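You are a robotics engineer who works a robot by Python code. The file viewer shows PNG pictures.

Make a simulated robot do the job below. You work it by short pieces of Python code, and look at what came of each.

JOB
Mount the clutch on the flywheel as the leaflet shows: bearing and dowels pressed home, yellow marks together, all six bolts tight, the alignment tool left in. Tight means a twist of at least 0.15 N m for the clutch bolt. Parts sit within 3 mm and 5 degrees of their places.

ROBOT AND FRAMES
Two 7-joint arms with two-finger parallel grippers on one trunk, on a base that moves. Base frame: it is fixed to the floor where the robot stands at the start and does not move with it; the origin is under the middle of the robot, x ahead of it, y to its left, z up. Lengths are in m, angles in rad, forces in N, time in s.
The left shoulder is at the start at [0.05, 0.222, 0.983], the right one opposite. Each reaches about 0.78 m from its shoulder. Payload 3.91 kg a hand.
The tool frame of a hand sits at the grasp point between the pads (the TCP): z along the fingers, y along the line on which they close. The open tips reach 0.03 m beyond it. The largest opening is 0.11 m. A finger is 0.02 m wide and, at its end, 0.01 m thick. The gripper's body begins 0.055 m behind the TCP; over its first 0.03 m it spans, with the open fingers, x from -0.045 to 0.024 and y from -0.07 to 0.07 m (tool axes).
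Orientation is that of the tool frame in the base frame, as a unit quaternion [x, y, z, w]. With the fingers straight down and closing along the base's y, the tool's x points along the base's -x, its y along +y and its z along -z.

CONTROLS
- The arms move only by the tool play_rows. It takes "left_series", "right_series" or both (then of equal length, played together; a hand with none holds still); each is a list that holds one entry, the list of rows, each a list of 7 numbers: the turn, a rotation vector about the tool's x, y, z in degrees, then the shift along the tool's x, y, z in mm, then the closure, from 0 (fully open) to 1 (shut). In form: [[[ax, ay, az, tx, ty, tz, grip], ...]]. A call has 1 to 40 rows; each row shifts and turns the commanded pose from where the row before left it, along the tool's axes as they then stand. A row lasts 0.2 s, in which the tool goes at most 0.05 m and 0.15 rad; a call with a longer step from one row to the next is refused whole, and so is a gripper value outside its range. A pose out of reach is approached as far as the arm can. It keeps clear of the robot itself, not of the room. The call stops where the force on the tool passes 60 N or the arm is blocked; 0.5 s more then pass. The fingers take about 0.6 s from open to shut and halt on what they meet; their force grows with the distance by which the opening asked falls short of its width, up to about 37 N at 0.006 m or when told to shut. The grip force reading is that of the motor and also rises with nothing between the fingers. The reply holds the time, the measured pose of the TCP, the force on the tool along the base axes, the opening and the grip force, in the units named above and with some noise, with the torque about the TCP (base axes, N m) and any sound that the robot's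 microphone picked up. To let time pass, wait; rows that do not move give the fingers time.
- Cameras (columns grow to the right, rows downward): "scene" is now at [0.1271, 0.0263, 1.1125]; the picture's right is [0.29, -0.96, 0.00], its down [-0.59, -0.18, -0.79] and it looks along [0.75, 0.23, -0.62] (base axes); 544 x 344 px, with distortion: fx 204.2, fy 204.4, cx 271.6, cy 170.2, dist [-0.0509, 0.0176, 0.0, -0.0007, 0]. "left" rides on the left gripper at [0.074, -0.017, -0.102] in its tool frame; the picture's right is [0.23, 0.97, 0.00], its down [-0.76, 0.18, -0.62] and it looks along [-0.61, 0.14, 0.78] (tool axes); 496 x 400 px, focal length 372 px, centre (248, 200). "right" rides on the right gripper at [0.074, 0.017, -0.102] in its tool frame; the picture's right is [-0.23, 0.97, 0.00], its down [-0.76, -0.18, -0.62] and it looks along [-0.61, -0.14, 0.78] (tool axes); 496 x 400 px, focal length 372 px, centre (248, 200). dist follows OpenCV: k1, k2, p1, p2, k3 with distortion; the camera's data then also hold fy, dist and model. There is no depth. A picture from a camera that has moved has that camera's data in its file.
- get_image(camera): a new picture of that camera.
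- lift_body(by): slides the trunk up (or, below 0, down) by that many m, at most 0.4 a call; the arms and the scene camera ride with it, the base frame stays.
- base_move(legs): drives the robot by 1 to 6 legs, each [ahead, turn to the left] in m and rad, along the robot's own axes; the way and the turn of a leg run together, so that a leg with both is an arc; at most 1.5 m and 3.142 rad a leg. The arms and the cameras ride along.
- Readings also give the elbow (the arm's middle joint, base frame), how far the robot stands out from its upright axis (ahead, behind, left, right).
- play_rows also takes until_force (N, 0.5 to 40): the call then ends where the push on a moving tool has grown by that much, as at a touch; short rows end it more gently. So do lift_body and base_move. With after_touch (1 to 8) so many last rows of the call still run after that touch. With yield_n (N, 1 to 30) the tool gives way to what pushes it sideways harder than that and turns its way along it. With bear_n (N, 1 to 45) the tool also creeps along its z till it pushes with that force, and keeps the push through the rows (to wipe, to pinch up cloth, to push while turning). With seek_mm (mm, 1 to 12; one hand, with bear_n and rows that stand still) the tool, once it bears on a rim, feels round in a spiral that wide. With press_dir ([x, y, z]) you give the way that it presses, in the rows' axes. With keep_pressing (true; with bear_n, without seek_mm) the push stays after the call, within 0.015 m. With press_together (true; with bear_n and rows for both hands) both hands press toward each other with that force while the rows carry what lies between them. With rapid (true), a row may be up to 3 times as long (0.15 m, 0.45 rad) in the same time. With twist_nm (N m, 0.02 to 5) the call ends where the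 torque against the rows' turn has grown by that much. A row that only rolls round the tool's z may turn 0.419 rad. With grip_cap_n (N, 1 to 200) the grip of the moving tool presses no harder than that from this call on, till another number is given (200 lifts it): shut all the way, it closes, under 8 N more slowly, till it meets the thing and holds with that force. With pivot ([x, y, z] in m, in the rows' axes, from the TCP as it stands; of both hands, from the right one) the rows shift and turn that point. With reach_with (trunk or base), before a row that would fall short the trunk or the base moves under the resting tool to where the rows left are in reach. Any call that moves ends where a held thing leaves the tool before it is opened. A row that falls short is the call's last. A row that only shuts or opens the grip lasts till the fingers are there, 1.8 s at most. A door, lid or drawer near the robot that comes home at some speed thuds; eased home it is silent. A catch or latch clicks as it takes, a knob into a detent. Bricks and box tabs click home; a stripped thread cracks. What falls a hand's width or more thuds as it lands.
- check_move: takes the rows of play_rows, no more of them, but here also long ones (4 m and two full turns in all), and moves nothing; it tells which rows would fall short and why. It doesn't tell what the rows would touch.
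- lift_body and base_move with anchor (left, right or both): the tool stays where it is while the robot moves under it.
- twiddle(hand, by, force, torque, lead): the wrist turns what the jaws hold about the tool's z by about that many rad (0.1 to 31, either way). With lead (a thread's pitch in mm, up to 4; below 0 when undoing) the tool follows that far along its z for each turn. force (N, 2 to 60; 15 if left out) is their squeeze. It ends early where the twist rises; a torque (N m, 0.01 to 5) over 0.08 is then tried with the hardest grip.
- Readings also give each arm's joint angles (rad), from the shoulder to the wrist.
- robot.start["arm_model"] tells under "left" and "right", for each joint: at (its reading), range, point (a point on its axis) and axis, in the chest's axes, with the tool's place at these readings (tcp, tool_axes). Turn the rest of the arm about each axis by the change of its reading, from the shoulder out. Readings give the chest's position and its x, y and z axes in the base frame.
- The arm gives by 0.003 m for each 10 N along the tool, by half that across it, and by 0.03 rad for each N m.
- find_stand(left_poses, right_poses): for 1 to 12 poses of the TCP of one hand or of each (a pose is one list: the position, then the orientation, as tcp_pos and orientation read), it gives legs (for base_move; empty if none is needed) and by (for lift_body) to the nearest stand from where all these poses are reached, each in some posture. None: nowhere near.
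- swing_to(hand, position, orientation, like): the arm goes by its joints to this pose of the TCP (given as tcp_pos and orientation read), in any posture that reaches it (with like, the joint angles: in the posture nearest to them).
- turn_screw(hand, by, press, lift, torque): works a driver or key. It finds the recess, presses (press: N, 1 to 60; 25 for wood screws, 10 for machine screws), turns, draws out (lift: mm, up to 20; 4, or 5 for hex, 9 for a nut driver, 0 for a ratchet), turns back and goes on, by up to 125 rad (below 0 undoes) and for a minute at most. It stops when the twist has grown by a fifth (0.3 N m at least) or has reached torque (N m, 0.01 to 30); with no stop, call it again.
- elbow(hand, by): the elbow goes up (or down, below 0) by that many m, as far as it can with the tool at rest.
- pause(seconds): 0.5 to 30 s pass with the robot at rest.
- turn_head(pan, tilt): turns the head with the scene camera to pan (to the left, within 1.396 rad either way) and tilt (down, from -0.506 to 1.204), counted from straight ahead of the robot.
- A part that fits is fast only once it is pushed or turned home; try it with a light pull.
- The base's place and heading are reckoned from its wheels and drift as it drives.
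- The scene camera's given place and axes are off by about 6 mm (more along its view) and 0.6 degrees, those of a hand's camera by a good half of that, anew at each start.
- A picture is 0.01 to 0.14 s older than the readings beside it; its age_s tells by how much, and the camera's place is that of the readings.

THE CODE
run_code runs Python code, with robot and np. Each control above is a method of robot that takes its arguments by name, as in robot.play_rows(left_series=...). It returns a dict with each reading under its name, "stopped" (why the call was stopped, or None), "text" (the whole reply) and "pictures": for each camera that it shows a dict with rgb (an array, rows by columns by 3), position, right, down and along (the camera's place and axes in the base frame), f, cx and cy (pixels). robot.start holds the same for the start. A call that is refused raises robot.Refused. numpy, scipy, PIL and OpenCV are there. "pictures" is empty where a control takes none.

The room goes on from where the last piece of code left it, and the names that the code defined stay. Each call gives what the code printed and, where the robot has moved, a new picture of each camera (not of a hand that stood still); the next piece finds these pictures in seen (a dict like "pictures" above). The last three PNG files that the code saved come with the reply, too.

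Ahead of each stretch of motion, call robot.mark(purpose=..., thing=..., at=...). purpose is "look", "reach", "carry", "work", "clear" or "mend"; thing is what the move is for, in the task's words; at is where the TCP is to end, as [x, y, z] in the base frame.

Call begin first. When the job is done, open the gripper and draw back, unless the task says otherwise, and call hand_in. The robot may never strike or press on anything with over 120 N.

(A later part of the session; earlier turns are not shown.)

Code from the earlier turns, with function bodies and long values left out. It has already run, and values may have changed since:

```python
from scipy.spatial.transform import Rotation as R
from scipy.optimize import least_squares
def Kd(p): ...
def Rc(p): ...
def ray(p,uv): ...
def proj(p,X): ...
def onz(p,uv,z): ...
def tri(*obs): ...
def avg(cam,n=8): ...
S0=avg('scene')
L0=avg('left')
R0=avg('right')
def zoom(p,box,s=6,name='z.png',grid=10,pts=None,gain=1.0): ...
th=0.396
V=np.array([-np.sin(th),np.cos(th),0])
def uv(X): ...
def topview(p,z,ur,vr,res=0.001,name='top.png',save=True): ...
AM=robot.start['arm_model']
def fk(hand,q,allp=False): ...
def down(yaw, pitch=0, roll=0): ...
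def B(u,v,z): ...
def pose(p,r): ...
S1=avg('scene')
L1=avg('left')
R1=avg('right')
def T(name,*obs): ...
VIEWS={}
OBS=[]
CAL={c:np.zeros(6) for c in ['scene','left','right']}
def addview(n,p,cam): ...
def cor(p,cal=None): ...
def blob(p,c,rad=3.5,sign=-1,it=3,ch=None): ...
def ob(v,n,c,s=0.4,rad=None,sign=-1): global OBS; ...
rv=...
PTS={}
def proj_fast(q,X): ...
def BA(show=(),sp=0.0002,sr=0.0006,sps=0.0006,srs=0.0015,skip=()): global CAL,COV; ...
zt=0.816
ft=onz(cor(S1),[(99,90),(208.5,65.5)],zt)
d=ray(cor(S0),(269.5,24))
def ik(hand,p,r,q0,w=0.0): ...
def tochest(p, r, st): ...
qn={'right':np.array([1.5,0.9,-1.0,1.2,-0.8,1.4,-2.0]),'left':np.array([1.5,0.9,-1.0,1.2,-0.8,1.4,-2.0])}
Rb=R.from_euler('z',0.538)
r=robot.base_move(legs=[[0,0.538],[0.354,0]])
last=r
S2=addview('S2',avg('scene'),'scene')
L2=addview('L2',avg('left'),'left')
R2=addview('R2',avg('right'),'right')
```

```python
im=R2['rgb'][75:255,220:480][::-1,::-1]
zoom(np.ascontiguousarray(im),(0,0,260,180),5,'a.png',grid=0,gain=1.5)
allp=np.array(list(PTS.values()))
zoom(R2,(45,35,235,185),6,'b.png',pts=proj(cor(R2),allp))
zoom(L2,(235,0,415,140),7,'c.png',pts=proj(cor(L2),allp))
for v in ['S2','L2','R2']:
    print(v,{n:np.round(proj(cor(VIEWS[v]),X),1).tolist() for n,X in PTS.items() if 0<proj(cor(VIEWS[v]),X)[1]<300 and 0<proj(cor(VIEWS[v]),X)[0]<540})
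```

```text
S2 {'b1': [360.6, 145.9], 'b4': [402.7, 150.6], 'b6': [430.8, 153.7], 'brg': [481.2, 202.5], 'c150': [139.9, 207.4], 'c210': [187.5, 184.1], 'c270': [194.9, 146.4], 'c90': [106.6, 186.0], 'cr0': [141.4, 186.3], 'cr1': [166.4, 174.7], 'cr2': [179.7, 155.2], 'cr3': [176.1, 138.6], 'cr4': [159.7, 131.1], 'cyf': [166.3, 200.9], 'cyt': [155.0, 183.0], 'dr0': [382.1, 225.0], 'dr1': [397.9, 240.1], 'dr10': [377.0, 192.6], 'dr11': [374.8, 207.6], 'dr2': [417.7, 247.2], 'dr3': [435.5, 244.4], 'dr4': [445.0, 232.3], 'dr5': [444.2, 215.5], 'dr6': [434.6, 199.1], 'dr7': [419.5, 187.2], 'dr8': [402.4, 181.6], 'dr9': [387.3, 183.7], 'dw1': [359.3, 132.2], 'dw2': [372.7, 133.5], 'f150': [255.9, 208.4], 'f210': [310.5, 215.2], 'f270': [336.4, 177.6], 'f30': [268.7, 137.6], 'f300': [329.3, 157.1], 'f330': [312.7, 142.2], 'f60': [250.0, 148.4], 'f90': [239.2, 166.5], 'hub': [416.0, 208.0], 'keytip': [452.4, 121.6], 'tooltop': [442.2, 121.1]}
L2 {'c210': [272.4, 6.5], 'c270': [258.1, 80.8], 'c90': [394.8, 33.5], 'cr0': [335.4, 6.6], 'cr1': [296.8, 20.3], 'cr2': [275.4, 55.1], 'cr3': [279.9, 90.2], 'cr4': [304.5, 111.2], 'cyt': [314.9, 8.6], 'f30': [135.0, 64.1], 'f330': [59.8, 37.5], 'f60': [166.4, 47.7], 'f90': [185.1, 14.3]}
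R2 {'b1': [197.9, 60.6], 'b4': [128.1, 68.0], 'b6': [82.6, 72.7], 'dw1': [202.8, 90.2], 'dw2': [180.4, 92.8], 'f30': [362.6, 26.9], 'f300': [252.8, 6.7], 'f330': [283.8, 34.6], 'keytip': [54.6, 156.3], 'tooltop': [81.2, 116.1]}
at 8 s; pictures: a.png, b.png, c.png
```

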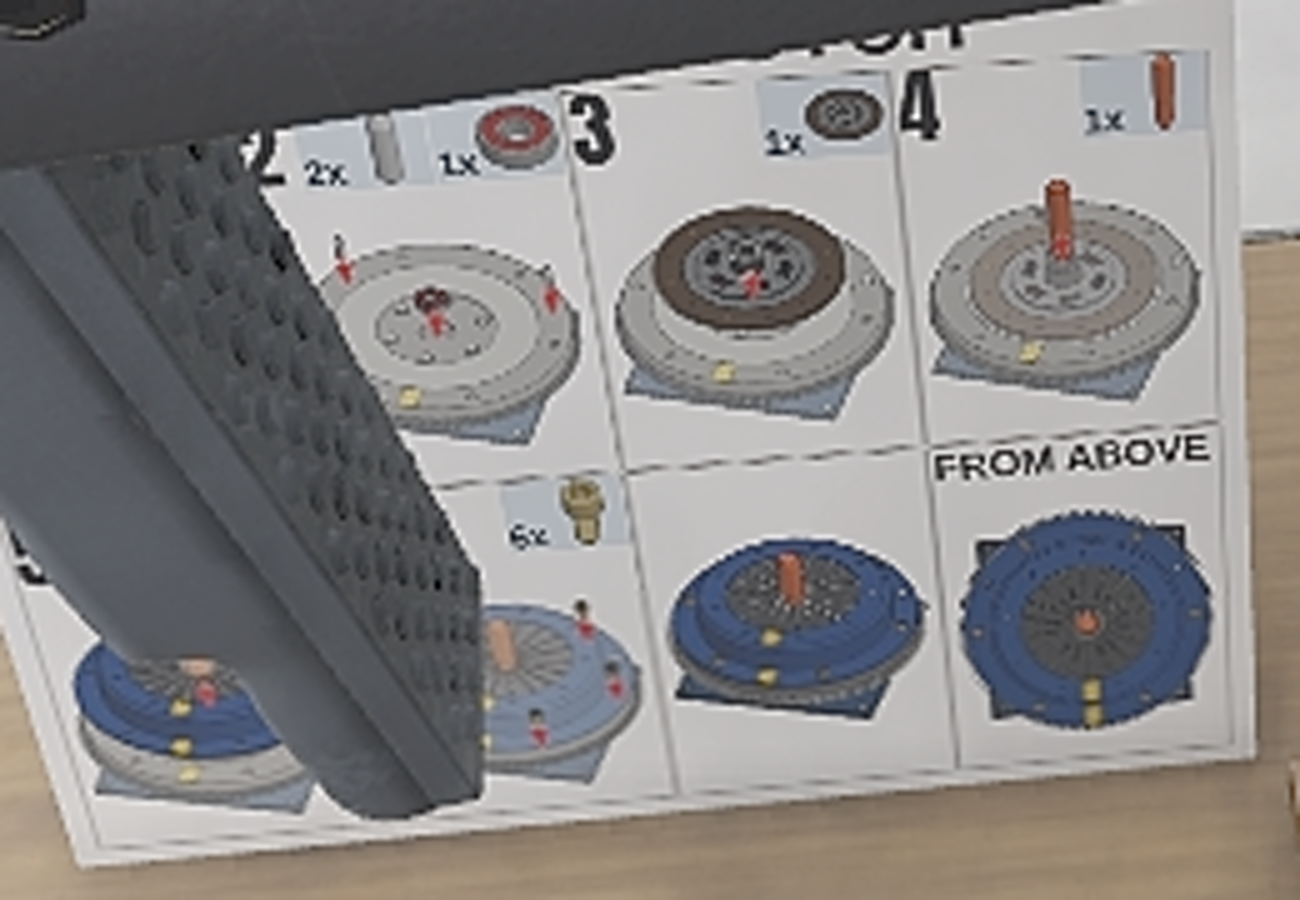

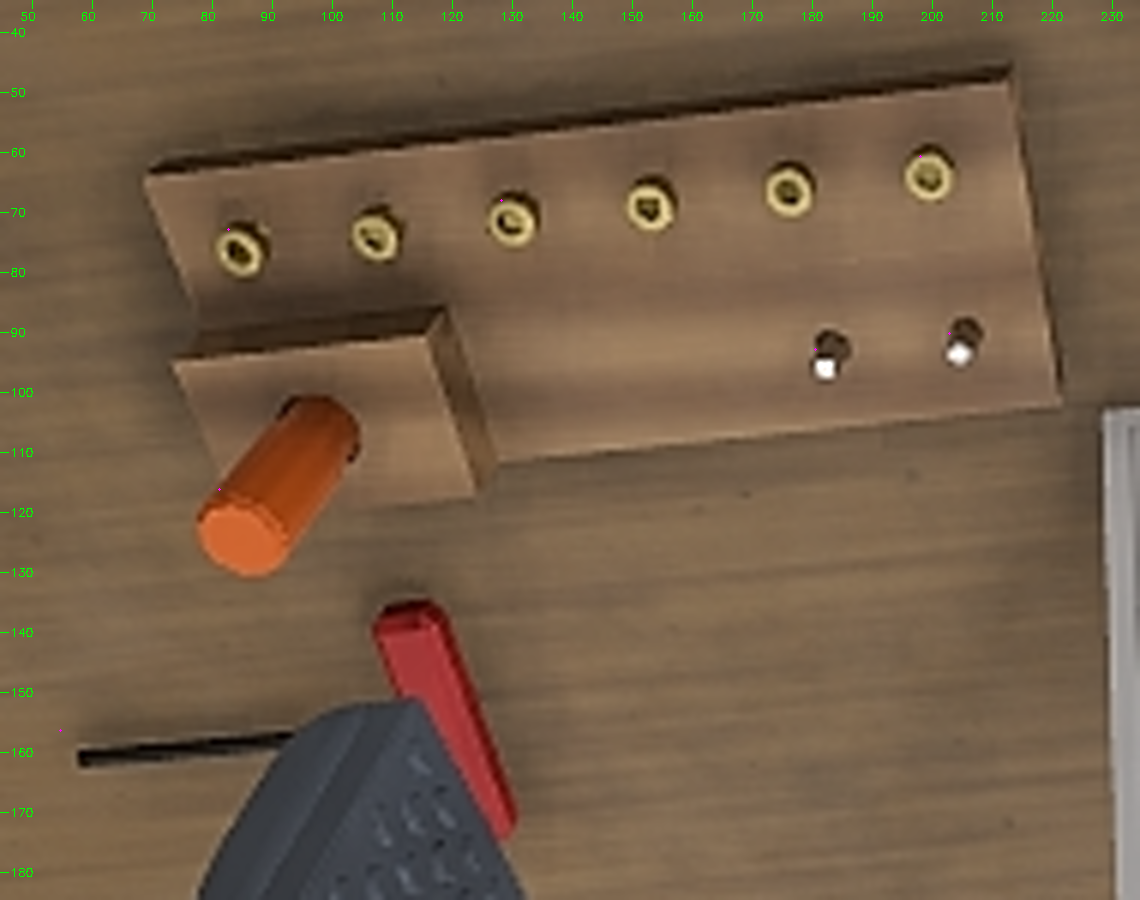

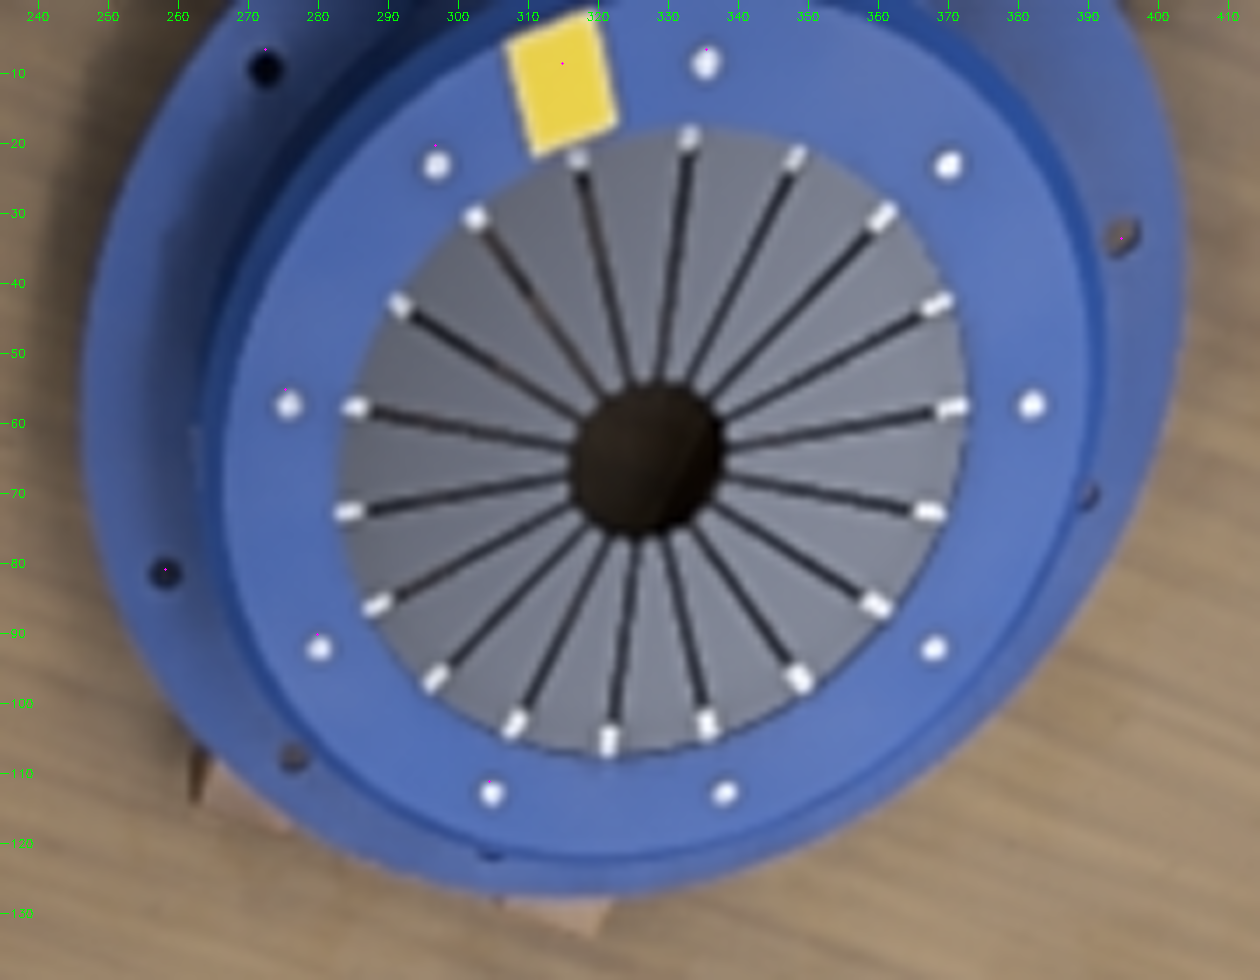

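```python
for v in ['S0','S1','L0','L1','R0','R1']: VIEWS[v]['ep']=0
EP=np.zeros(3)
def cor(p,cal=None,ep=None):
    if p.get('corrected'): return p
    d=(cal or CAL)[p['cam']];M=Rc(p);q=dict(p);pos=np.array(p['position'])
    if p.get('ep',1)==0:
        e=EP if ep is None else ep
        Z=R.from_euler('z',e[2]).as_matrix();c=np.array([.65,.3,0]);pos=Z@(pos-c)+c+[e[0],e[1],0];M=M@Z.T
    q['position']=pos+M.T@d[:3]
    q['right'],q['down'],q['along']=R.from_rotvec(d[3:]).as_matrix().T@M;q['corrected']=True
    return q
CONS=[]
def BA(show=(),sp=0.0002,sr=0.0006,sps=0.0006,srs=0.0015,skip=()):
    global CAL,COV,EP,DV
    O=[o for o in OBS if o[0] not in skip]
    names=sorted({o[1] for o in O if sum(k[1]==o[1] for k in O)>=2})
    O=[o for o in O if o[1] in names];vs=sorted({o[0] for o in O})
    X0=np.array([tri(*[(cor(VIEWS[o[0]]),o[2]) for o in O if o[1]==n])[0] for n in names])
    cams=['scene','left','right'];nv=len(vs);k0=21
    grp={v:(np.array([names.index(o[1]) for o in O if o[0]==v]),np.array([o[2] for o in O if o[0]==v]),np.array([o[3] for o in O if o[0]==v])) for v in vs}
    sig=np.r_[[.0035,.0035,.006,.006,.006,.006],[.002,.002,.0035,.0035,.0035,.0035]*2,.01,.01,.02]
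    sv=np.array([[sps]*3+[srs]*3 if VIEWS[v]['cam']=='scene' else [sp]*3+[sr]*3 for v in vs])
    def res(x,det=False):
        X=x[k0+6*nv:].reshape(-1,3);dv=x[k0:k0+6*nv].reshape(-1,6);out=[];D={}
        for i,v in enumerate(vs):
            p=VIEWS[v];k=cams.index(p['cam'])
            q=cor(p,{p['cam']:x[6*k:6*k+6]+dv[i]},x[18:21]);ix,c,s=grp[v]
            e=proj_fast(q,X[ix])-c;D[v]=e;out.append((e/s[:,None]).ravel())
        if det: return D
        for g,s in CONS:
            z=X[[names.index(n) for n in g if n in names],2];out.append((z-z.mean())/s)
        return np.concatenate(out+[x[:k0]/sig,(dv/sv).ravel()])
    x0=np.r_[np.concatenate([CAL[c] for c in cams]),EP,np.zeros(6*nv),X0.ravel()]
    s=least_squares(res,x0,loss='soft_l1',f_scale=2,x_scale=0.001,ftol=1e-5,max_nfev=15)
    COV=np.linalg.inv(s.jac.T@s.jac);sd=np.sqrt(np.diag(COV));EP=s.x[18:21].copy()
    for k,c in enumerate(cams):
        CAL[c]=s.x[6*k:6*k+6].copy();print(c,np.round(CAL[c]*1000,1),'+-',np.round(sd[6*k:6*k+6]*1000,1))
    print('EP',EP)
    DV={v:s.x[k0+6*i:k0+6*i+6] for i,v in enumerate(vs)}
    X=s.x[k0+6*nv:].reshape(-1,3);sx=sd[k0+6*nv:].reshape(-1,3)
    for i,n in enumerate(names):
        PTS[n]=X[i]
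        if show=='all' or any(n.startswith(a) for a in show): print(n,uv(X[i]),np.round(sx[i]*1000,1))
    D=res(s.x,True);print({v:(round(float(np.sqrt((e**2).mean())),2),round(float(abs(e).max()),1),names[grp[v][0][abs(e).max(1).argmax()]]) for v,e in D.items()})
FH=['f150','f210','f270','f300','f330','f30','f60','f90']
CONS+= [(FH,0.0001),(['dr%d'%i for i in range(12)],0.0001),(['cr%d'%i for i in range(9)],0.0001),(['c150','c210','c270','c90','c300'],0.0001),(['b%d'%i for i in range(1,7)],0.0002)]
for n,c in zip(FH,[(255.8,206.8),(310,213.4),(335.8,175.7),(328.4,155.3),(311.8,141),(268.3,136.6),(249.6,147.3),(238.8,165.2)]): ob('S2',n,c,0.15,3)
for n,c in [('c150',(140.3,206.3)),('c210',(187.7,182.7)),('c270',(195,145.8)),('c90',(106.4,185.2))]: ob('S2',n,c,0.25,2.8)
for i in range(5): print(ob('S2','cr%d'%i,proj(cor(S2),PTS['cr%d'%i])+[0,-1],0.25,2,1))
for i in [0,11,10,9,8,1]: print(ob('S2','dr%d'%i,proj(cor(S2),PTS['dr%d'%i])+[-1,-2],0.2,2.5,1))
for i,c in enumerate([(335.4,8.5),(297,23),(275.9,57.4),(280.2,92.1),(304.8,112.8),(338.2,112.8),(368,92.2),(382,57.3),(370,23)]): ob('L2','cr%d'%i,c,0.2,3,1)
for n,c in [('c210',(272.5,9.4)),('c270',(258.2,81.4)),('c90',(394.9,33.3)),('c300',(276.5,107.8))]: ob('L2',n,c,0.25)
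for n in ['f30','f330','f60','f90']: print(ob('L2',n,proj(cor(L2),PTS[n])+[1,3],0.2,4.5))
for n in ['f30','f330','f300']: print(ob('R2',n,proj(cor(R2),PTS[n])+[1,4],0.2,4.5))
for i,c in enumerate([(199.4,64),(176.2,66.5),(153,69),(130,71.5),(107.3,74.1),(84.7,76.6)]): ob('R2','b%d'%(i+1),c,0.25)
ob('R2','dw1',(204.5,93.4),.25);ob('R2','dw2',(182.3,95.9),.25);ob('R2','tooltop',(85,124.2),.3);ob('R2','keytip',(57.8,161),.4)
BA(['f','b','dw','to','key','hub','c'])
zoom(S2,(340,95,500,215),7,'a.png',pts=proj(cor(S2),np.array(list(PTS.values()))))
zoom(S2,(255,145,320,200),16,'b.png')
```

```text
[141.3397 185.3068]
[166.4175 173.3856]
[179.456  154.0359]
[175.9689 137.5852]
[159.5059 129.9882]
[380.9179 222.6155]
[373.5734 205.5165]
[375.9943 190.6095]
[385.8627 181.4657]
[401.2677 179.7078]
[396.5495 237.3573]
[135.8982  66.9548]
[61.3709 41.4107]
[167.1687  50.9712]
[185.5455  17.1818]
[362.8828  30.0822]
[284.5314  38.8109]
[253.6596  11.3685]
scene [ 4.3 -0.4 -6.2 -6.9  2.  -6.4] +- [1.7 1.6 2.  1.8 2.1 2.3]
left [-1.   0.6 -0.6 -4.7  0.5  3. ] +- [1.6 1.4 2.  1.6 1.9 2.1]
right [ 3.8 -1.1 -2.2  4.4 -5.  -4.7] +- [2.  1.6 2.  2.2 2.5 2.3]
EP [0.0034 0.0027 0.005 ]
b1 [ 0.8668 -0.15    0.8431] [2.1 2.1 2.4]
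b4 [ 0.8672 -0.2692  0.8431] [2.2 2.2 2.4]
b6 [ 0.8677 -0.349   0.843 ] [2.4 2.4 2.4]
brg [ 0.7402 -0.453   0.8235] [3.4 2.5 3.1]
c150 [0.6049 0.3779 0.8491] [1.8 1.8 2.4]
c210 [0.6801 0.2886 0.8491] [1.8 1.8 2.4]
c270 [0.7949 0.3092 0.8491] [1.9 1.9 2.4]
c90 [0.644  0.4883 0.8491] [1.9 1.9 2.4]
cr0 [0.6403 0.3691 0.889 ] [1.8 1.8 2.3]
cr1 [0.6777 0.3248 0.8891] [1.7 1.8 2.3]
cr2 [0.735  0.3148 0.8891] [1.8 1.8 2.3]
cr3 [0.7852 0.3441 0.8891] [1.8 1.8 2.3]
cr4 [0.8049 0.3991 0.8891] [1.9 1.9 2.3]
cyf [0.6292 0.3224 0.8496] [1.9 2.2 2.7]
cyt [0.6536 0.3427 0.8877] [1.9 2.2 2.6]
dw1 [ 0.9165 -0.1499  0.8467] [2.3 2.1 2.7]
dw2 [ 0.9171 -0.1895  0.8467] [2.3 2.2 2.7]
f150 [0.6298 0.1069 0.8764] [1.6 1.7 2.2]
f210 [ 0.6302 -0.0101  0.8764] [1.7 1.8 2.2]
f270 [ 0.7312 -0.0677  0.8764] [1.8 1.9 2.2]
f30 [0.8318 0.1079 0.8764] [1.8 1.8 2.2]
f300 [ 0.7898 -0.0518  0.8764] [1.8 1.9 2.2]
f330 [ 0.8322 -0.0088  0.8764] [1.8 1.9 2.2]
f60 [0.789  0.1505 0.8764] [1.7 1.8 2.2]
f90 [0.7307 0.1657 0.8765] [1.7 1.7 2.2]
hub [ 0.6758 -0.2399  0.8783] [2.3 2.1 2.5]
keytip [ 1.0368 -0.4787  0.8246] [3.6 2.9 3.1]
tooltop [ 0.9182 -0.3391  0.9226] [2.5 2.4 2.6]
{'L0': (0.06, 0.1, 'dr3'), 'L1': (0.08, 0.2, 'c210'), 'L2': (0.05, 0.1, 'cr2'), 'R0': (0.05, 0.1, 'dr3'), 'R1': (0.12, 0.3, 'b4'), 'R2': (0.03, 0.1, 'b1'), 'S0': (0.22, 0.5, 'b4'), 'S1': (0.13, 0.6, 'b1'), 'S2': (0.09, 0.3, 'c90')}
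at 8 s; pictures: a.png, b.png
```

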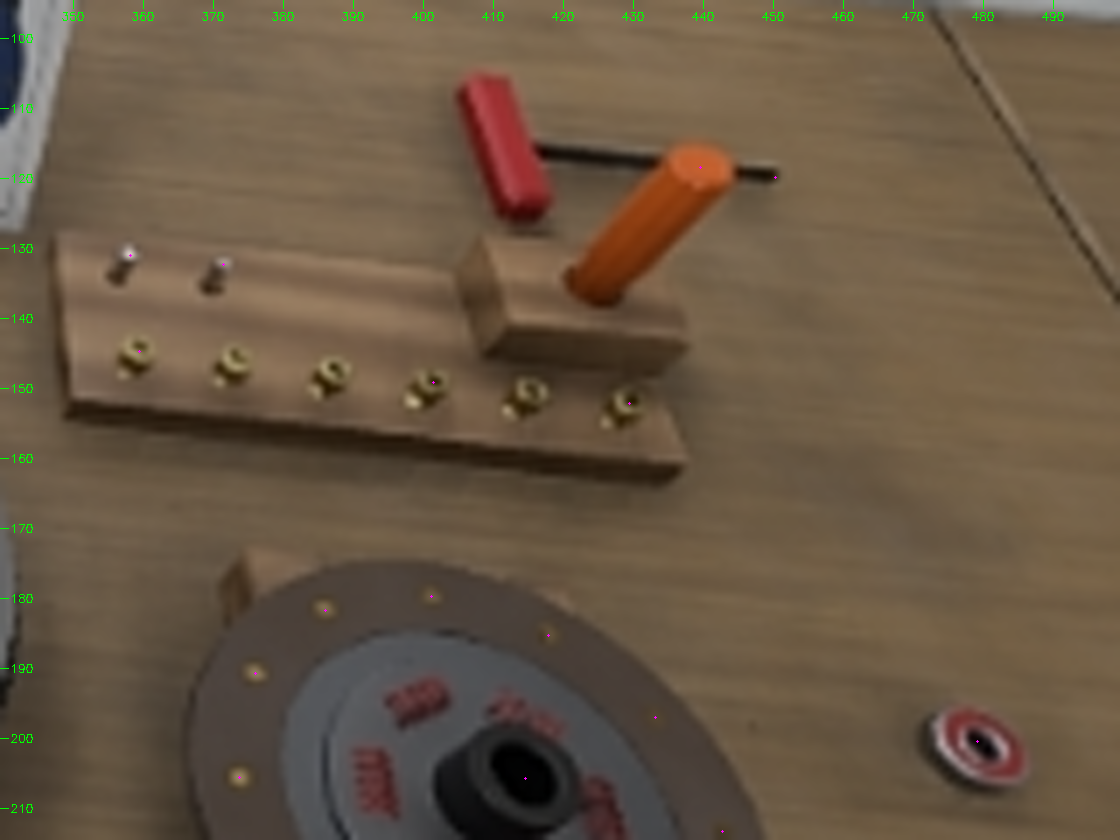

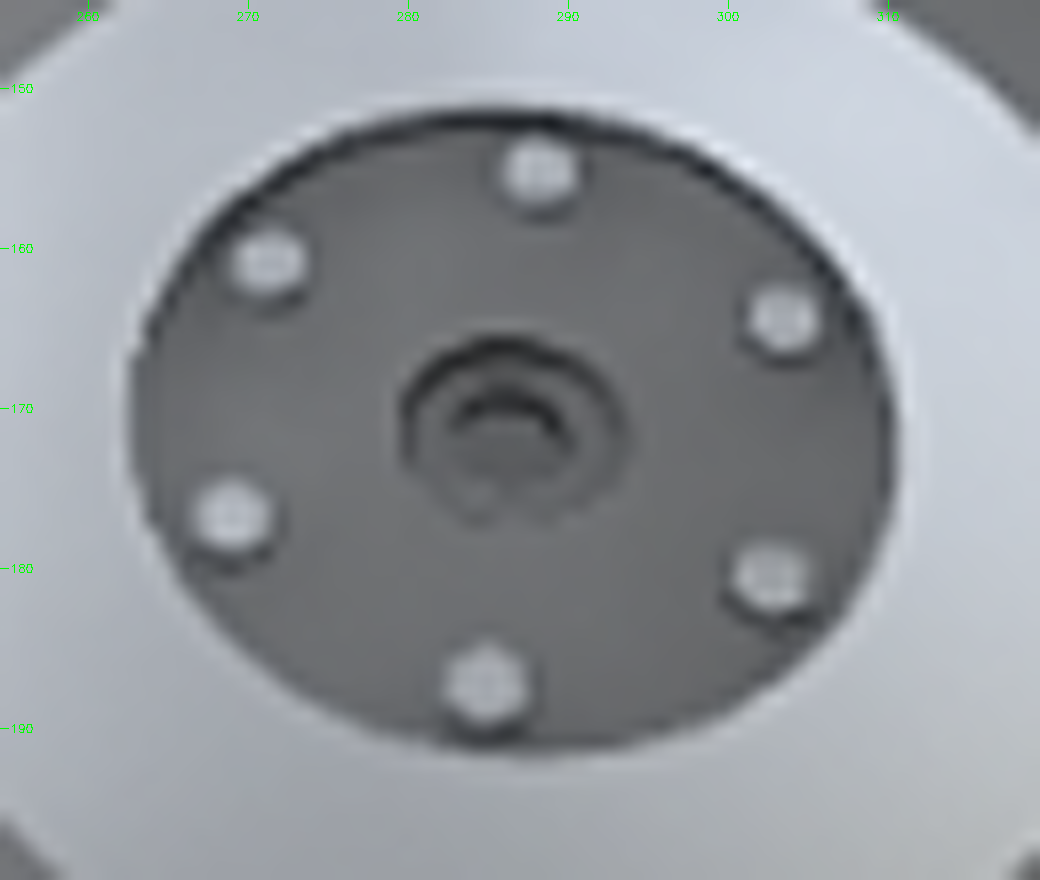

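```python
from scipy.spatial.transform import Slerp
from scipy.interpolate import PchipInterpolator
from scipy.ndimage import gaussian_filter1d
D=np.radians
ST={};CMD={};GR={'left':0.0,'right':0.0}
def upd(r):
    global last
    last=r
    for k,v in r.items():
        if k not in('pictures',): ST[k]=v
def meas(h): return np.array(ST[h+'_tcp_pos'],float),R.from_quat(ST[h+'_orientation'])
upd(last)
def dn(yaw=0,pitch=0,roll=0): return down(th+D(yaw),D(pitch),D(roll))
def ypr(r):
    e=(R.from_euler('z',-th)*r*R.from_quat([0,1,0,0]).inv()).as_euler('ZYX',degrees=True);return np.round([e[0],-e[1],e[2]],2)
def g4(w): return float(np.clip(1-w/0.11,0,1))
def rep(h,r=None):
    p,q=meas(h)
    extra=[l for l in last['text'].split('\n') if not l.startswith(('left_','right_','trunk','robot x','stands','chest','head','clock'))]
    print(h,'t',ST['clock'],'uvz',uv(p),'ypr',ypr(q),'F',np.round(uv(np.array(ST[h+'_ft_force'])),1),'T',np.round(uv(np.array(ST[h+'_torque'])),2),'w',ST[h+'_gripper_width'],'gf',ST[h+'_grasp_force'],'stop',last['stopped'],extra)
def torows(start,ps,rs,gs):
    p,r=start;rows=[]
    for pn,rn,g in zip(ps,rs,gs):
        rows.append([float(a) for a in np.r_[np.degrees((r.inv()*rn).as_rotvec()),1000*r.inv().apply(pn-p),np.clip(g,0,1)]]);p,r=pn,rn
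    return rows
def plan(start,wps,step=0.035,rstep=0.12,n=None,blend=0.02):
    P=[start[0]]+[np.array(w[0],float) for w in wps];Q=[start[1]]+[w[1] for w in wps]
    L=[max(np.linalg.norm(P[i+1]-P[i])/step,(Q[i].inv()*Q[i+1]).magnitude()/rstep,1e-4) for i in range(len(wps))]
    s=np.r_[0,np.cumsum(L)];tot=s[-1];N=800;ss=np.linspace(0,tot,N)
    PP=np.array([np.interp(ss,s,np.array(P)[:,k]) for k in range(3)]).T
    QQ=Slerp(s,R.concatenate(Q))(np.clip(ss,0,tot)).as_quat()
    for i in range(1,N):
        if QQ[i]@QQ[i-1]<0: QQ[i]*=-1
    if len(wps)>1 and blend:
        sg=min(blend/step/tot*N/2,N/10)
        def sm(A):
            E=np.r_[2*A[0]-A[:0:-1],A,2*A[-1]-A[-2::-1]];return gaussian_filter1d(E,sg,axis=0)[N-1:2*N-1]
        PP=sm(PP);QQ=sm(QQ)
    if n is None: n=max(int(np.ceil(tot+1.7)),2) if tot>0.15 else 1
    w=np.ones(n)
    if n>=5: w[[0,-1]]=0.35;w[[1,-2]]=0.8
    elif n>=3: w[[0,-1]]=0.5
    t=np.cumsum(w)/w.sum()*tot
    ps=np.array([np.interp(t,ss,PP[:,k]) for k in range(3)]).T
    rs=R.from_quat(np.array([np.interp(t,ss,QQ[:,k]) for k in range(4)]).T)
    return ps,[rs[i] for i in range(n)]
def startpose(h): return CMD.get(h) or meas(h)
def move(h,wps,w=None,check=False,step=0.035,rstep=0.12,n=None,blend=0.02,gspan=(0,0.8),tail=0,**kw):
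    s=startpose(h);ps,rs=plan(s,wps,step,rstep,n,blend);n=len(ps)
    g1=GR[h] if w is None else g4(w)
    gs=GR[h]+(g1-GR[h])*np.clip((np.arange(1,n+1)/n-gspan[0])/(gspan[1]-gspan[0]),0,1)
    rows=torows(s,ps,rs,gs)+[[0,0,0,0,0,0,g1]]*tail
    if check: print(n,robot.check_move(**{h+'_series':[rows]})['text']);return
    r=robot.play_rows(**{h+'_series':[rows]},**kw);upd(r);GR[h]=g1
    CMD[h]=None if (r['stopped'] or any(k in kw for k in ['bear_n','yield_n','until_force','twist_nm'])) else (ps[-1],rs[-1])
    rep(h);p,q=meas(h);print('   err mm',np.round(uv(p-ps[-1])*1000,1),'deg',np.round(np.degrees((q*rs[-1].inv()).magnitude()),2),'q',ST[h+'_joint angles'])
    return r
NV={'right':2,'left':2,'scene':2}
def look(cam,n=6):
    NV[cam]+=1;name=cam[0].upper()+str(NV[cam]);p=addview(name,avg(cam,n),cam);globals()[name]=p
    if cam!='scene': p['tcp']=meas(cam)
    print('view',name);return p
move('right',[(B(0.74,-0.25,1.12),dn(-40)),(B(0.74,-0.453,0.93),dn(-90))],w=0.05,check=True)
zoom(R2,(0,140,150,300),6,'a.png',gain=1.6);zoom(R2,(366,80,496,240),6,'b.png',gain=1.6)
```

```text
19 every row is in reach
at 8 s; pictures: scene, a.png, b.png
```

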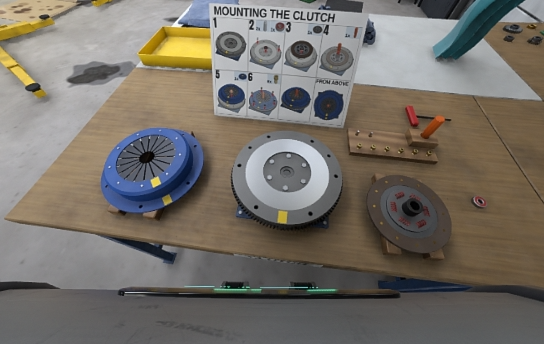

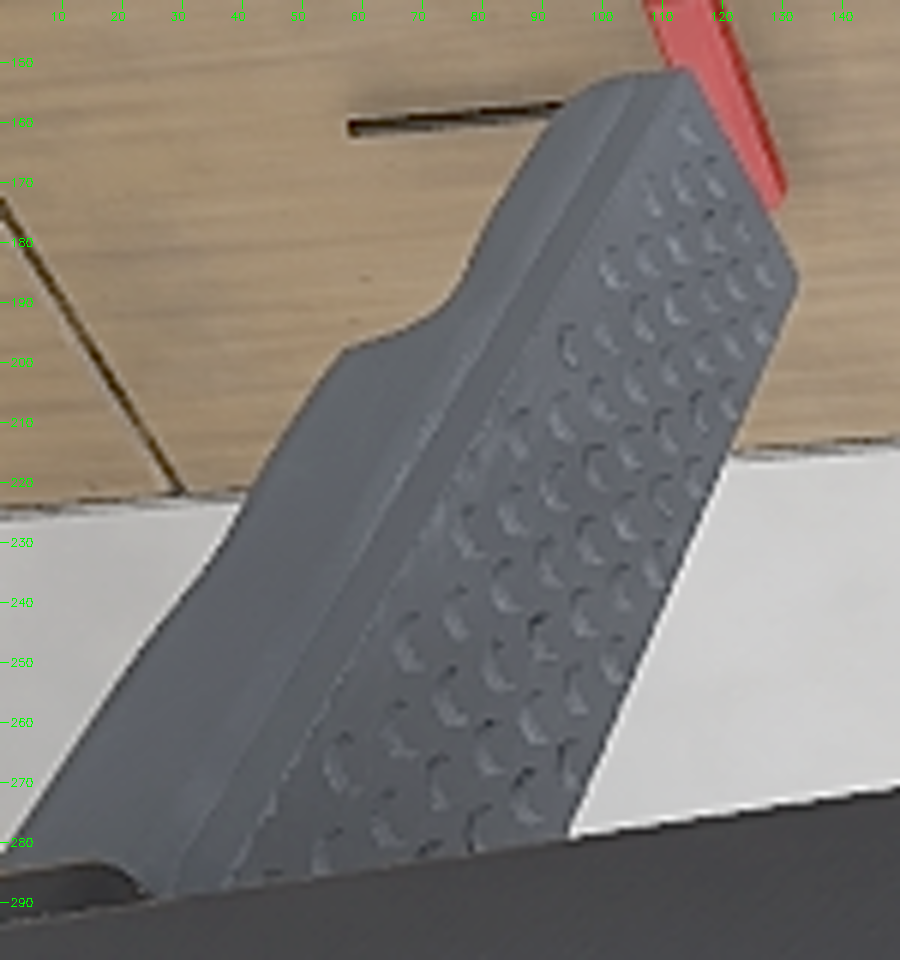

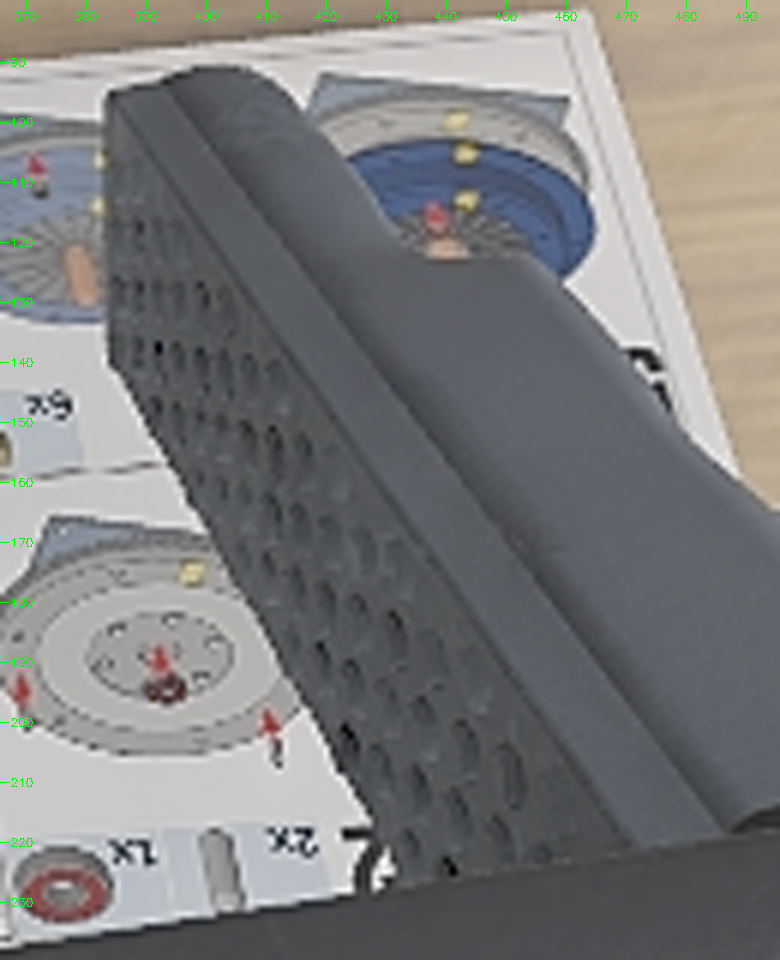

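```python
R2['tcp']=meas('right');L2['tcp']=meas('left')
def tool2w(p,X): return p['tcp'][0]+p['tcp'][1].apply(X)
def w2tool(p,X): return p['tcp'][1].inv().apply(np.array(X)-p['tcp'][0])
C4=np.array([[.01,-.055,.03],[-.01,-.055,.03],[.01,.055,.03],[-.01,.055,.03]])
print(proj(R2,tool2w(R2,C4)),proj(cor(R2),tool2w(R2,C4)))
print(w2tool(R2,R2['position']),w2tool(L2,L2['position']))
robot.mark(purpose="reach",thing="bearing",at=[float(a) for a in B(0.74,-0.453,0.85)])
move('right',[(B(0.745,-0.20,1.10),dn(-30))],w=0.08)
look('right')
zoom(R3,(0,0,496,300),2.6,'a.png',grid=20,pts=proj(cor(R3),np.array(list(PTS.values()))))
print(w2tool(R3,R3['position']))
```

```text
[[115.4106 149.1602]
 [135.3863 187.3623]
 [390.8647  90.2932]
 [390.5558 137.1976]] [[110.4975 153.5166]
 [130.4309 190.9738]
 [380.7854  97.0407]
 [381.3368 142.8931]]
[ 0.074   0.0155 -0.1025] [ 0.0759 -0.0174 -0.1008]
right t 10.7 uvz [ 0.7445 -0.2001  1.1018] ypr [-30.03  -0.01   0.11] F [-0.4 -0.6 -0.1] T [-0.03 -0.01 -0.02] w 0.08 gf 0.0 stop None ["right joints allow a turn about the tool's z of: [4.712, -1.396]"]
   err mm [-0.5 -0.1  1.8] deg 0.12 q [2.426, 1.166, -2.173, 2.089, -1.204, 1.595, -1.663]
view R3
[ 0.0743  0.0164 -0.101 ]
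at 11 s; pictures: scene, right, a.png
```

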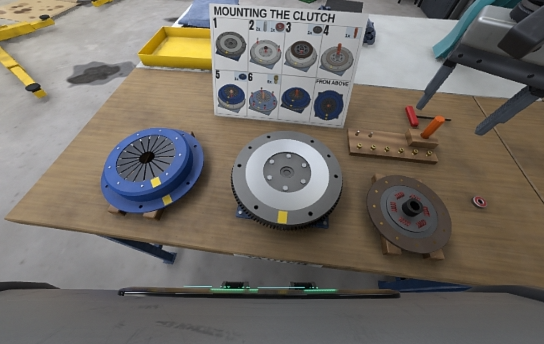

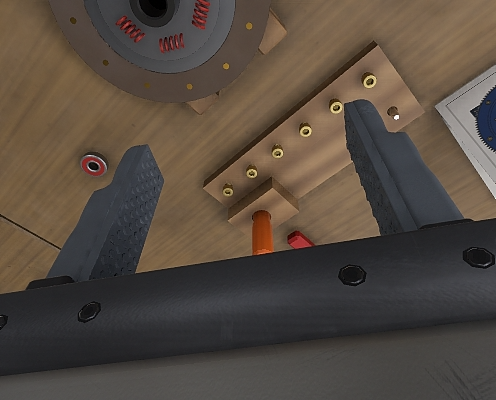

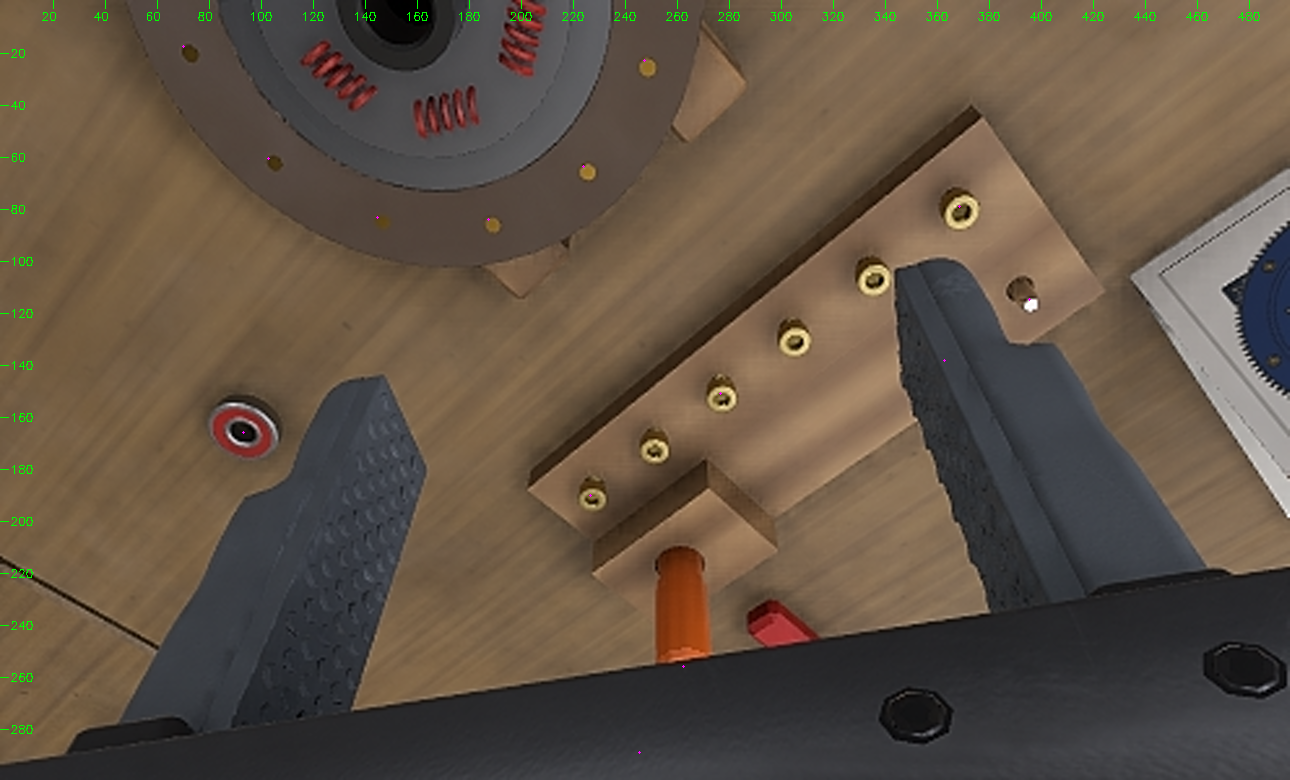

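```python
for i in range(3):
    p=robot.get_image(camera='right')['pictures']['right'];print(p['position'],p['along'],p['age_s'])
print(seen['right']['position'],ST['right_tcp_pos'],ST['right_orientation'],last['pictures'].keys())
print(last['text'])
s=robot.start
for h in ['left','right']:
    p=s['pictures'][h];r_=R.from_quat(s[h+'_orientation']);print(r_.inv().apply(p['position']-np.array(s[h+'_tcp_pos'])),r_.inv().apply(Rc(p)))
zoom(R3,(70,135,180,200),10,'a.png',gain=1.3);zoom(R3,(290,65,410,160),9,'b.png',gain=1.3);zoom(R3,(205,135,305,230),9,'c.png',gain=1.3)
```

```text
[0.6925 0.1282 1.2028] [ 0.5847 -0.2163 -0.7819] 0.046
[0.6925 0.1282 1.2028] [ 0.5847 -0.2163 -0.7819] 0.046
[0.6925 0.1282 1.2028] [ 0.5847 -0.2163 -0.7819] 0.046
[0.6925 0.1282 1.2028] [0.7641, 0.1026, 1.1018] [0.064, 0.998, 0.001, 0.0] dict_keys([])
clock: 10.7
left_tcp_pos: [0.5018, 0.464, 1.3861]
left_orientation: [-0.258, 0.966, -0.001, -0.001]
left_ft_force: [-0.6, -1.1, -0.3]
left_torque: [0.02, -0.02, -0.03]
left_gripper_width: 0.1101
left_grasp_force: 0.0
left_joint angles: [2.819, 0.501, -1.972, 1.407, -0.546, 2.009, -2.222]
left_elbow: [0.2628, 0.551, 1.4354]
right_tcp_pos: [0.7641, 0.1026, 1.1018]
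right_orientation: [0.064, 0.998, 0.001, 0.0]
right_ft_force: [-0.1, -0.7, -0.1]
right_torque: [-0.02, -0.02, -0.02]
right_gripper_width: 0.08
right_grasp_force: 0.0
right_joint angles: [2.426, 1.166, -2.173, 2.089, -1.204, 1.595, -1.663]
right_elbow: [0.6804, -0.1748, 1.2767]
right joints allow a turn about the tool's z of: [4.712, -1.396]
trunk travel left (down, up): [-0.426, 0.057]
robot x, y, heading: [0.3134, 0.1759, 0.517]
stands out: [0.407, 0.293, 0.422, 0.559]
chest position: [0.3129, 0.1781, 1.1839]
chest axes: [[0.8676, 0.4973, -0.0001], [-0.4973, 0.8676, 0.0], [0.0, 0.0001, 1.0]]
head pan, tilt: [0.002, 1.0]
[ 0.0754 -0.0166 -0.1034] [[ 0.2281  0.9736 -0.0003]
 [-0.7598  0.1778 -0.6253]
 [-0.6088  0.1428  0.7803]]
[ 0.074   0.0167 -0.1015] [[-0.2272  0.9739 -0.001 ]
 [-0.7596 -0.1779 -0.6255]
 [-0.6094 -0.1414  0.7802]]
at 11 s; pictures: a.png, b.png, c.png
```

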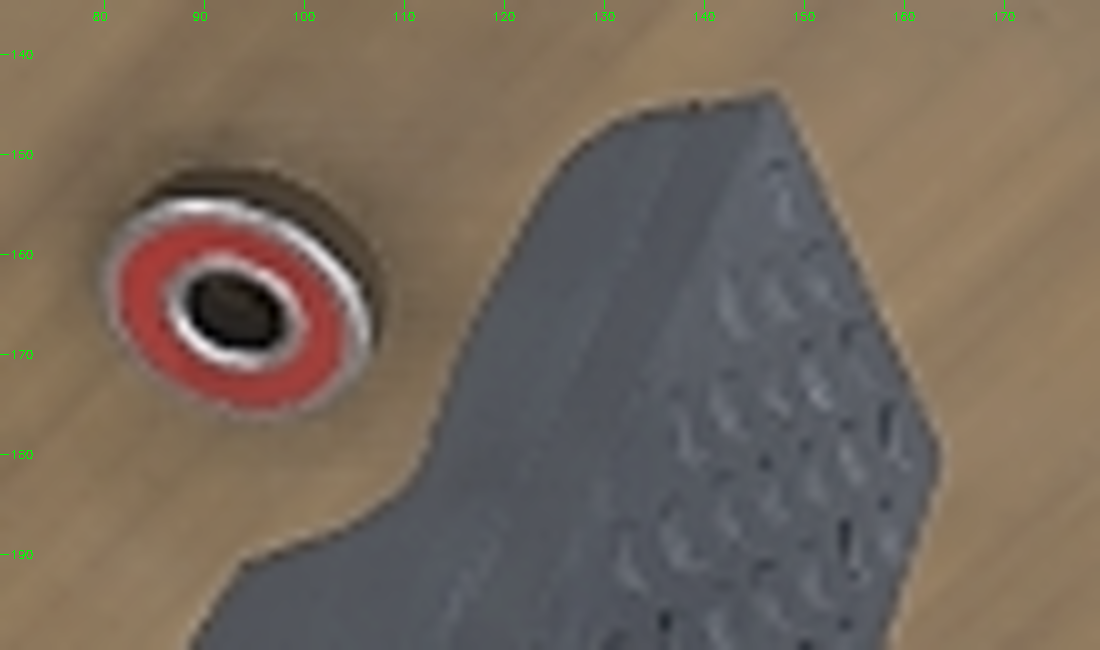

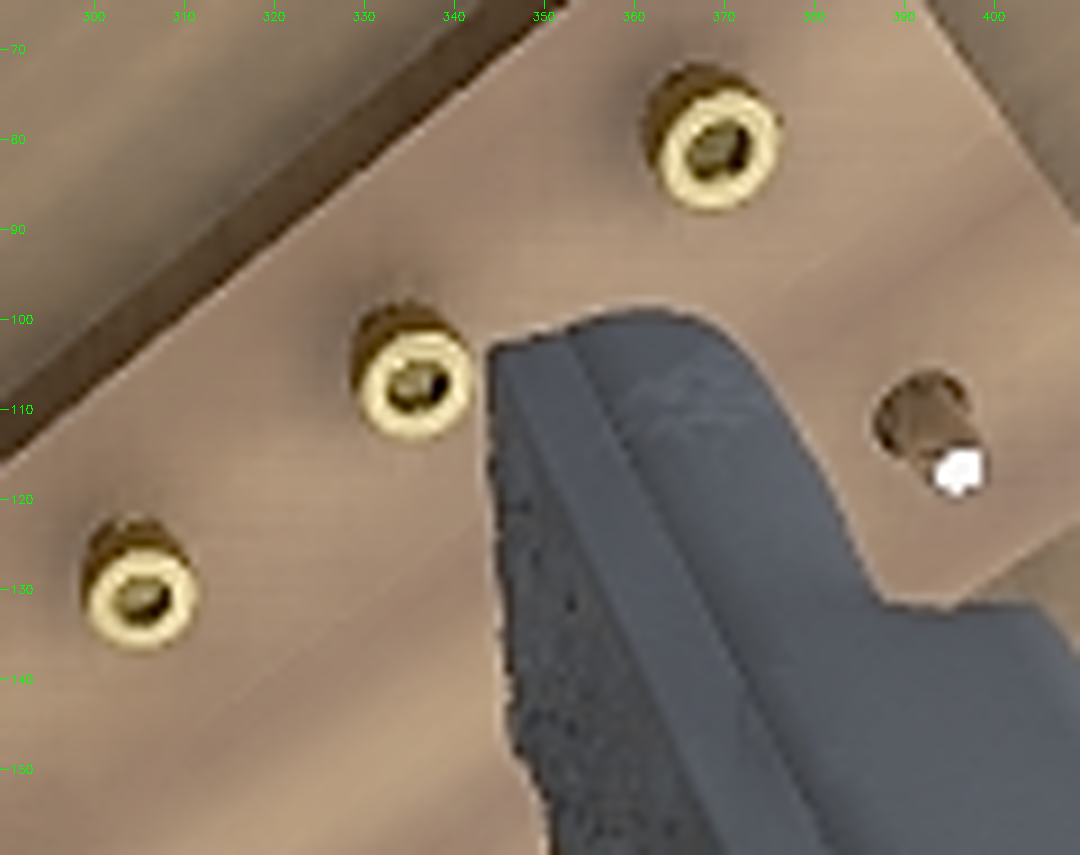

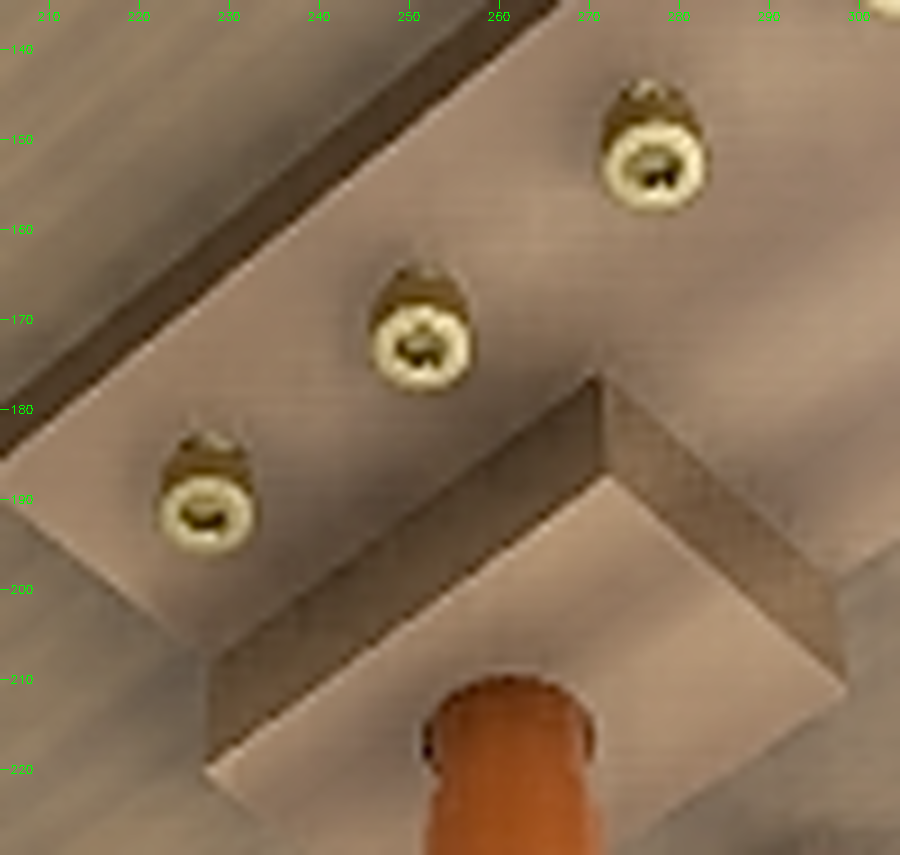

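```python
p=robot.get_image(camera='left')['pictures']['left'];print(p['position'],p['along'],p['right']);print(L2['position'],L2['along'],L2['right'])
print(L0['position'],L0['along'],L1['position'],L1['along']);print(R0['position'],R0['along'],R1['position'],R1['along'])
p=robot.get_image(camera='scene')['pictures']['scene'];print(p['position'],p['along'],S2['position'],S2['along'])
a=robot.get_image(camera='right')['pictures']['right']['rgb'].astype(float);b=robot.get_image(camera='right')['pictures']['right']['rgb'];print((a-b).std())
```

```text
[0.4449 0.4113 1.4871] [ 0.4569  0.424  -0.7819] [-0.6825  0.7309 -0.0025]
[0.445  0.4112 1.4869] [ 0.4565  0.4242 -0.782 ] [-0.6824  0.731  -0.0018]
[0.2308 0.137  1.2876] [ 0.607   0.1425 -0.7818] [0.2313 0.1363 1.486 ] [ 0.6076  0.1419 -0.7814]
[ 0.3023 -0.1294  1.2678] [ 0.6078 -0.1414 -0.7814] [ 0.3012 -0.1285  1.4689] [ 0.6085 -0.1408 -0.781 ]
[0.4108 0.2344 1.2851] [ 0.4689  0.2696 -0.8411] [0.4109 0.2343 1.285 ] [ 0.4685  0.2694 -0.8414]
3.9697181064772797
at 11 s; pictures: none, as the robot has not moved
```

```python
def camframe(h):
    sg=1 if h=='right' else -1
    al=np.array([-0.609,-0.1415*sg,0.7805]);al/=np.linalg.norm(al)
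    ri=np.array([-0.1415*sg,0.609,0]);ri/=np.linalg.norm(ri)
    return np.array([0.0742,0.0168*sg,-0.1017]),np.array([ri,np.cross(al,ri),al])
def fromcam(h,p):
    t,M=camframe(h);Rt=R.from_matrix(Rc(p).T@M);return p['position']-Rt.apply(t),Rt
def fromfk(h,s,chest=None):
    a,b=fk(h,s[h+'_joint angles'])
    if chest is None: chest=(np.array(s['chest position']),R.from_matrix(np.array(s['chest axes']).T))
    return chest[0]+chest[1].apply(a),chest[1]*R.from_matrix(b)
for s,pics in [(robot.start,robot.start['pictures']),(ST,{'left':L2,'right':R3})]:
    for h in ['left','right']:
        print(h)
        for n,(p,q) in [('tcp',(np.array(s[h+'_tcp_pos']),R.from_quat(s[h+'_orientation']))),('cam',fromcam(h,pics[h])),('fk',fromfk(h,s))]: print('  ',n,uv(p),ypr(q))
print(camframe('right'))
```

```text
left
   tcp [0.3415 0.0236 1.184 ] [-22.57  -0.11  -0.11]
   cam [0.3405 0.0244 1.1857] [-22.47  -0.11  -0.1 ]
   fk [0.3412 0.0237 1.1864] [-22.64   0.03  -0.05]
right
   tcp [ 0.2906 -0.2799  1.1662] [-22.69  -0.11   0.  ]
   cam [ 0.2908 -0.28    1.166 ] [-22.74  -0.08   0.05]
   fk [ 0.2912 -0.2803  1.1676] [-22.71  -0.05  -0.02]
left
   tcp [0.6419 0.2345 1.3861] [ 7.22 -0.14 -0.08]
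   cam [0.6405 0.2335 1.385 ] [ 7.26 -0.12 -0.14]
   fk [0.6412 0.2341 1.3858] [ 7.21  0.09 -0.16]
right
   tcp [ 0.7445 -0.2001  1.1018] [-30.03  -0.01   0.11]
   cam [ 0.7441 -0.2002  1.1009] [-30.17  -0.08   0.23]
   fk [ 0.7441 -0.1995  1.1012] [-30.05  -0.06   0.14]
(array([ 0.0742,  0.0168, -0.1017]), array([[-0.2263,  0.9741,  0.    ],
       [-0.7602, -0.1766, -0.6252],
       [-0.609 , -0.1415,  0.7805]]))
at 11 s; pictures: none, as the robot has not moved
```

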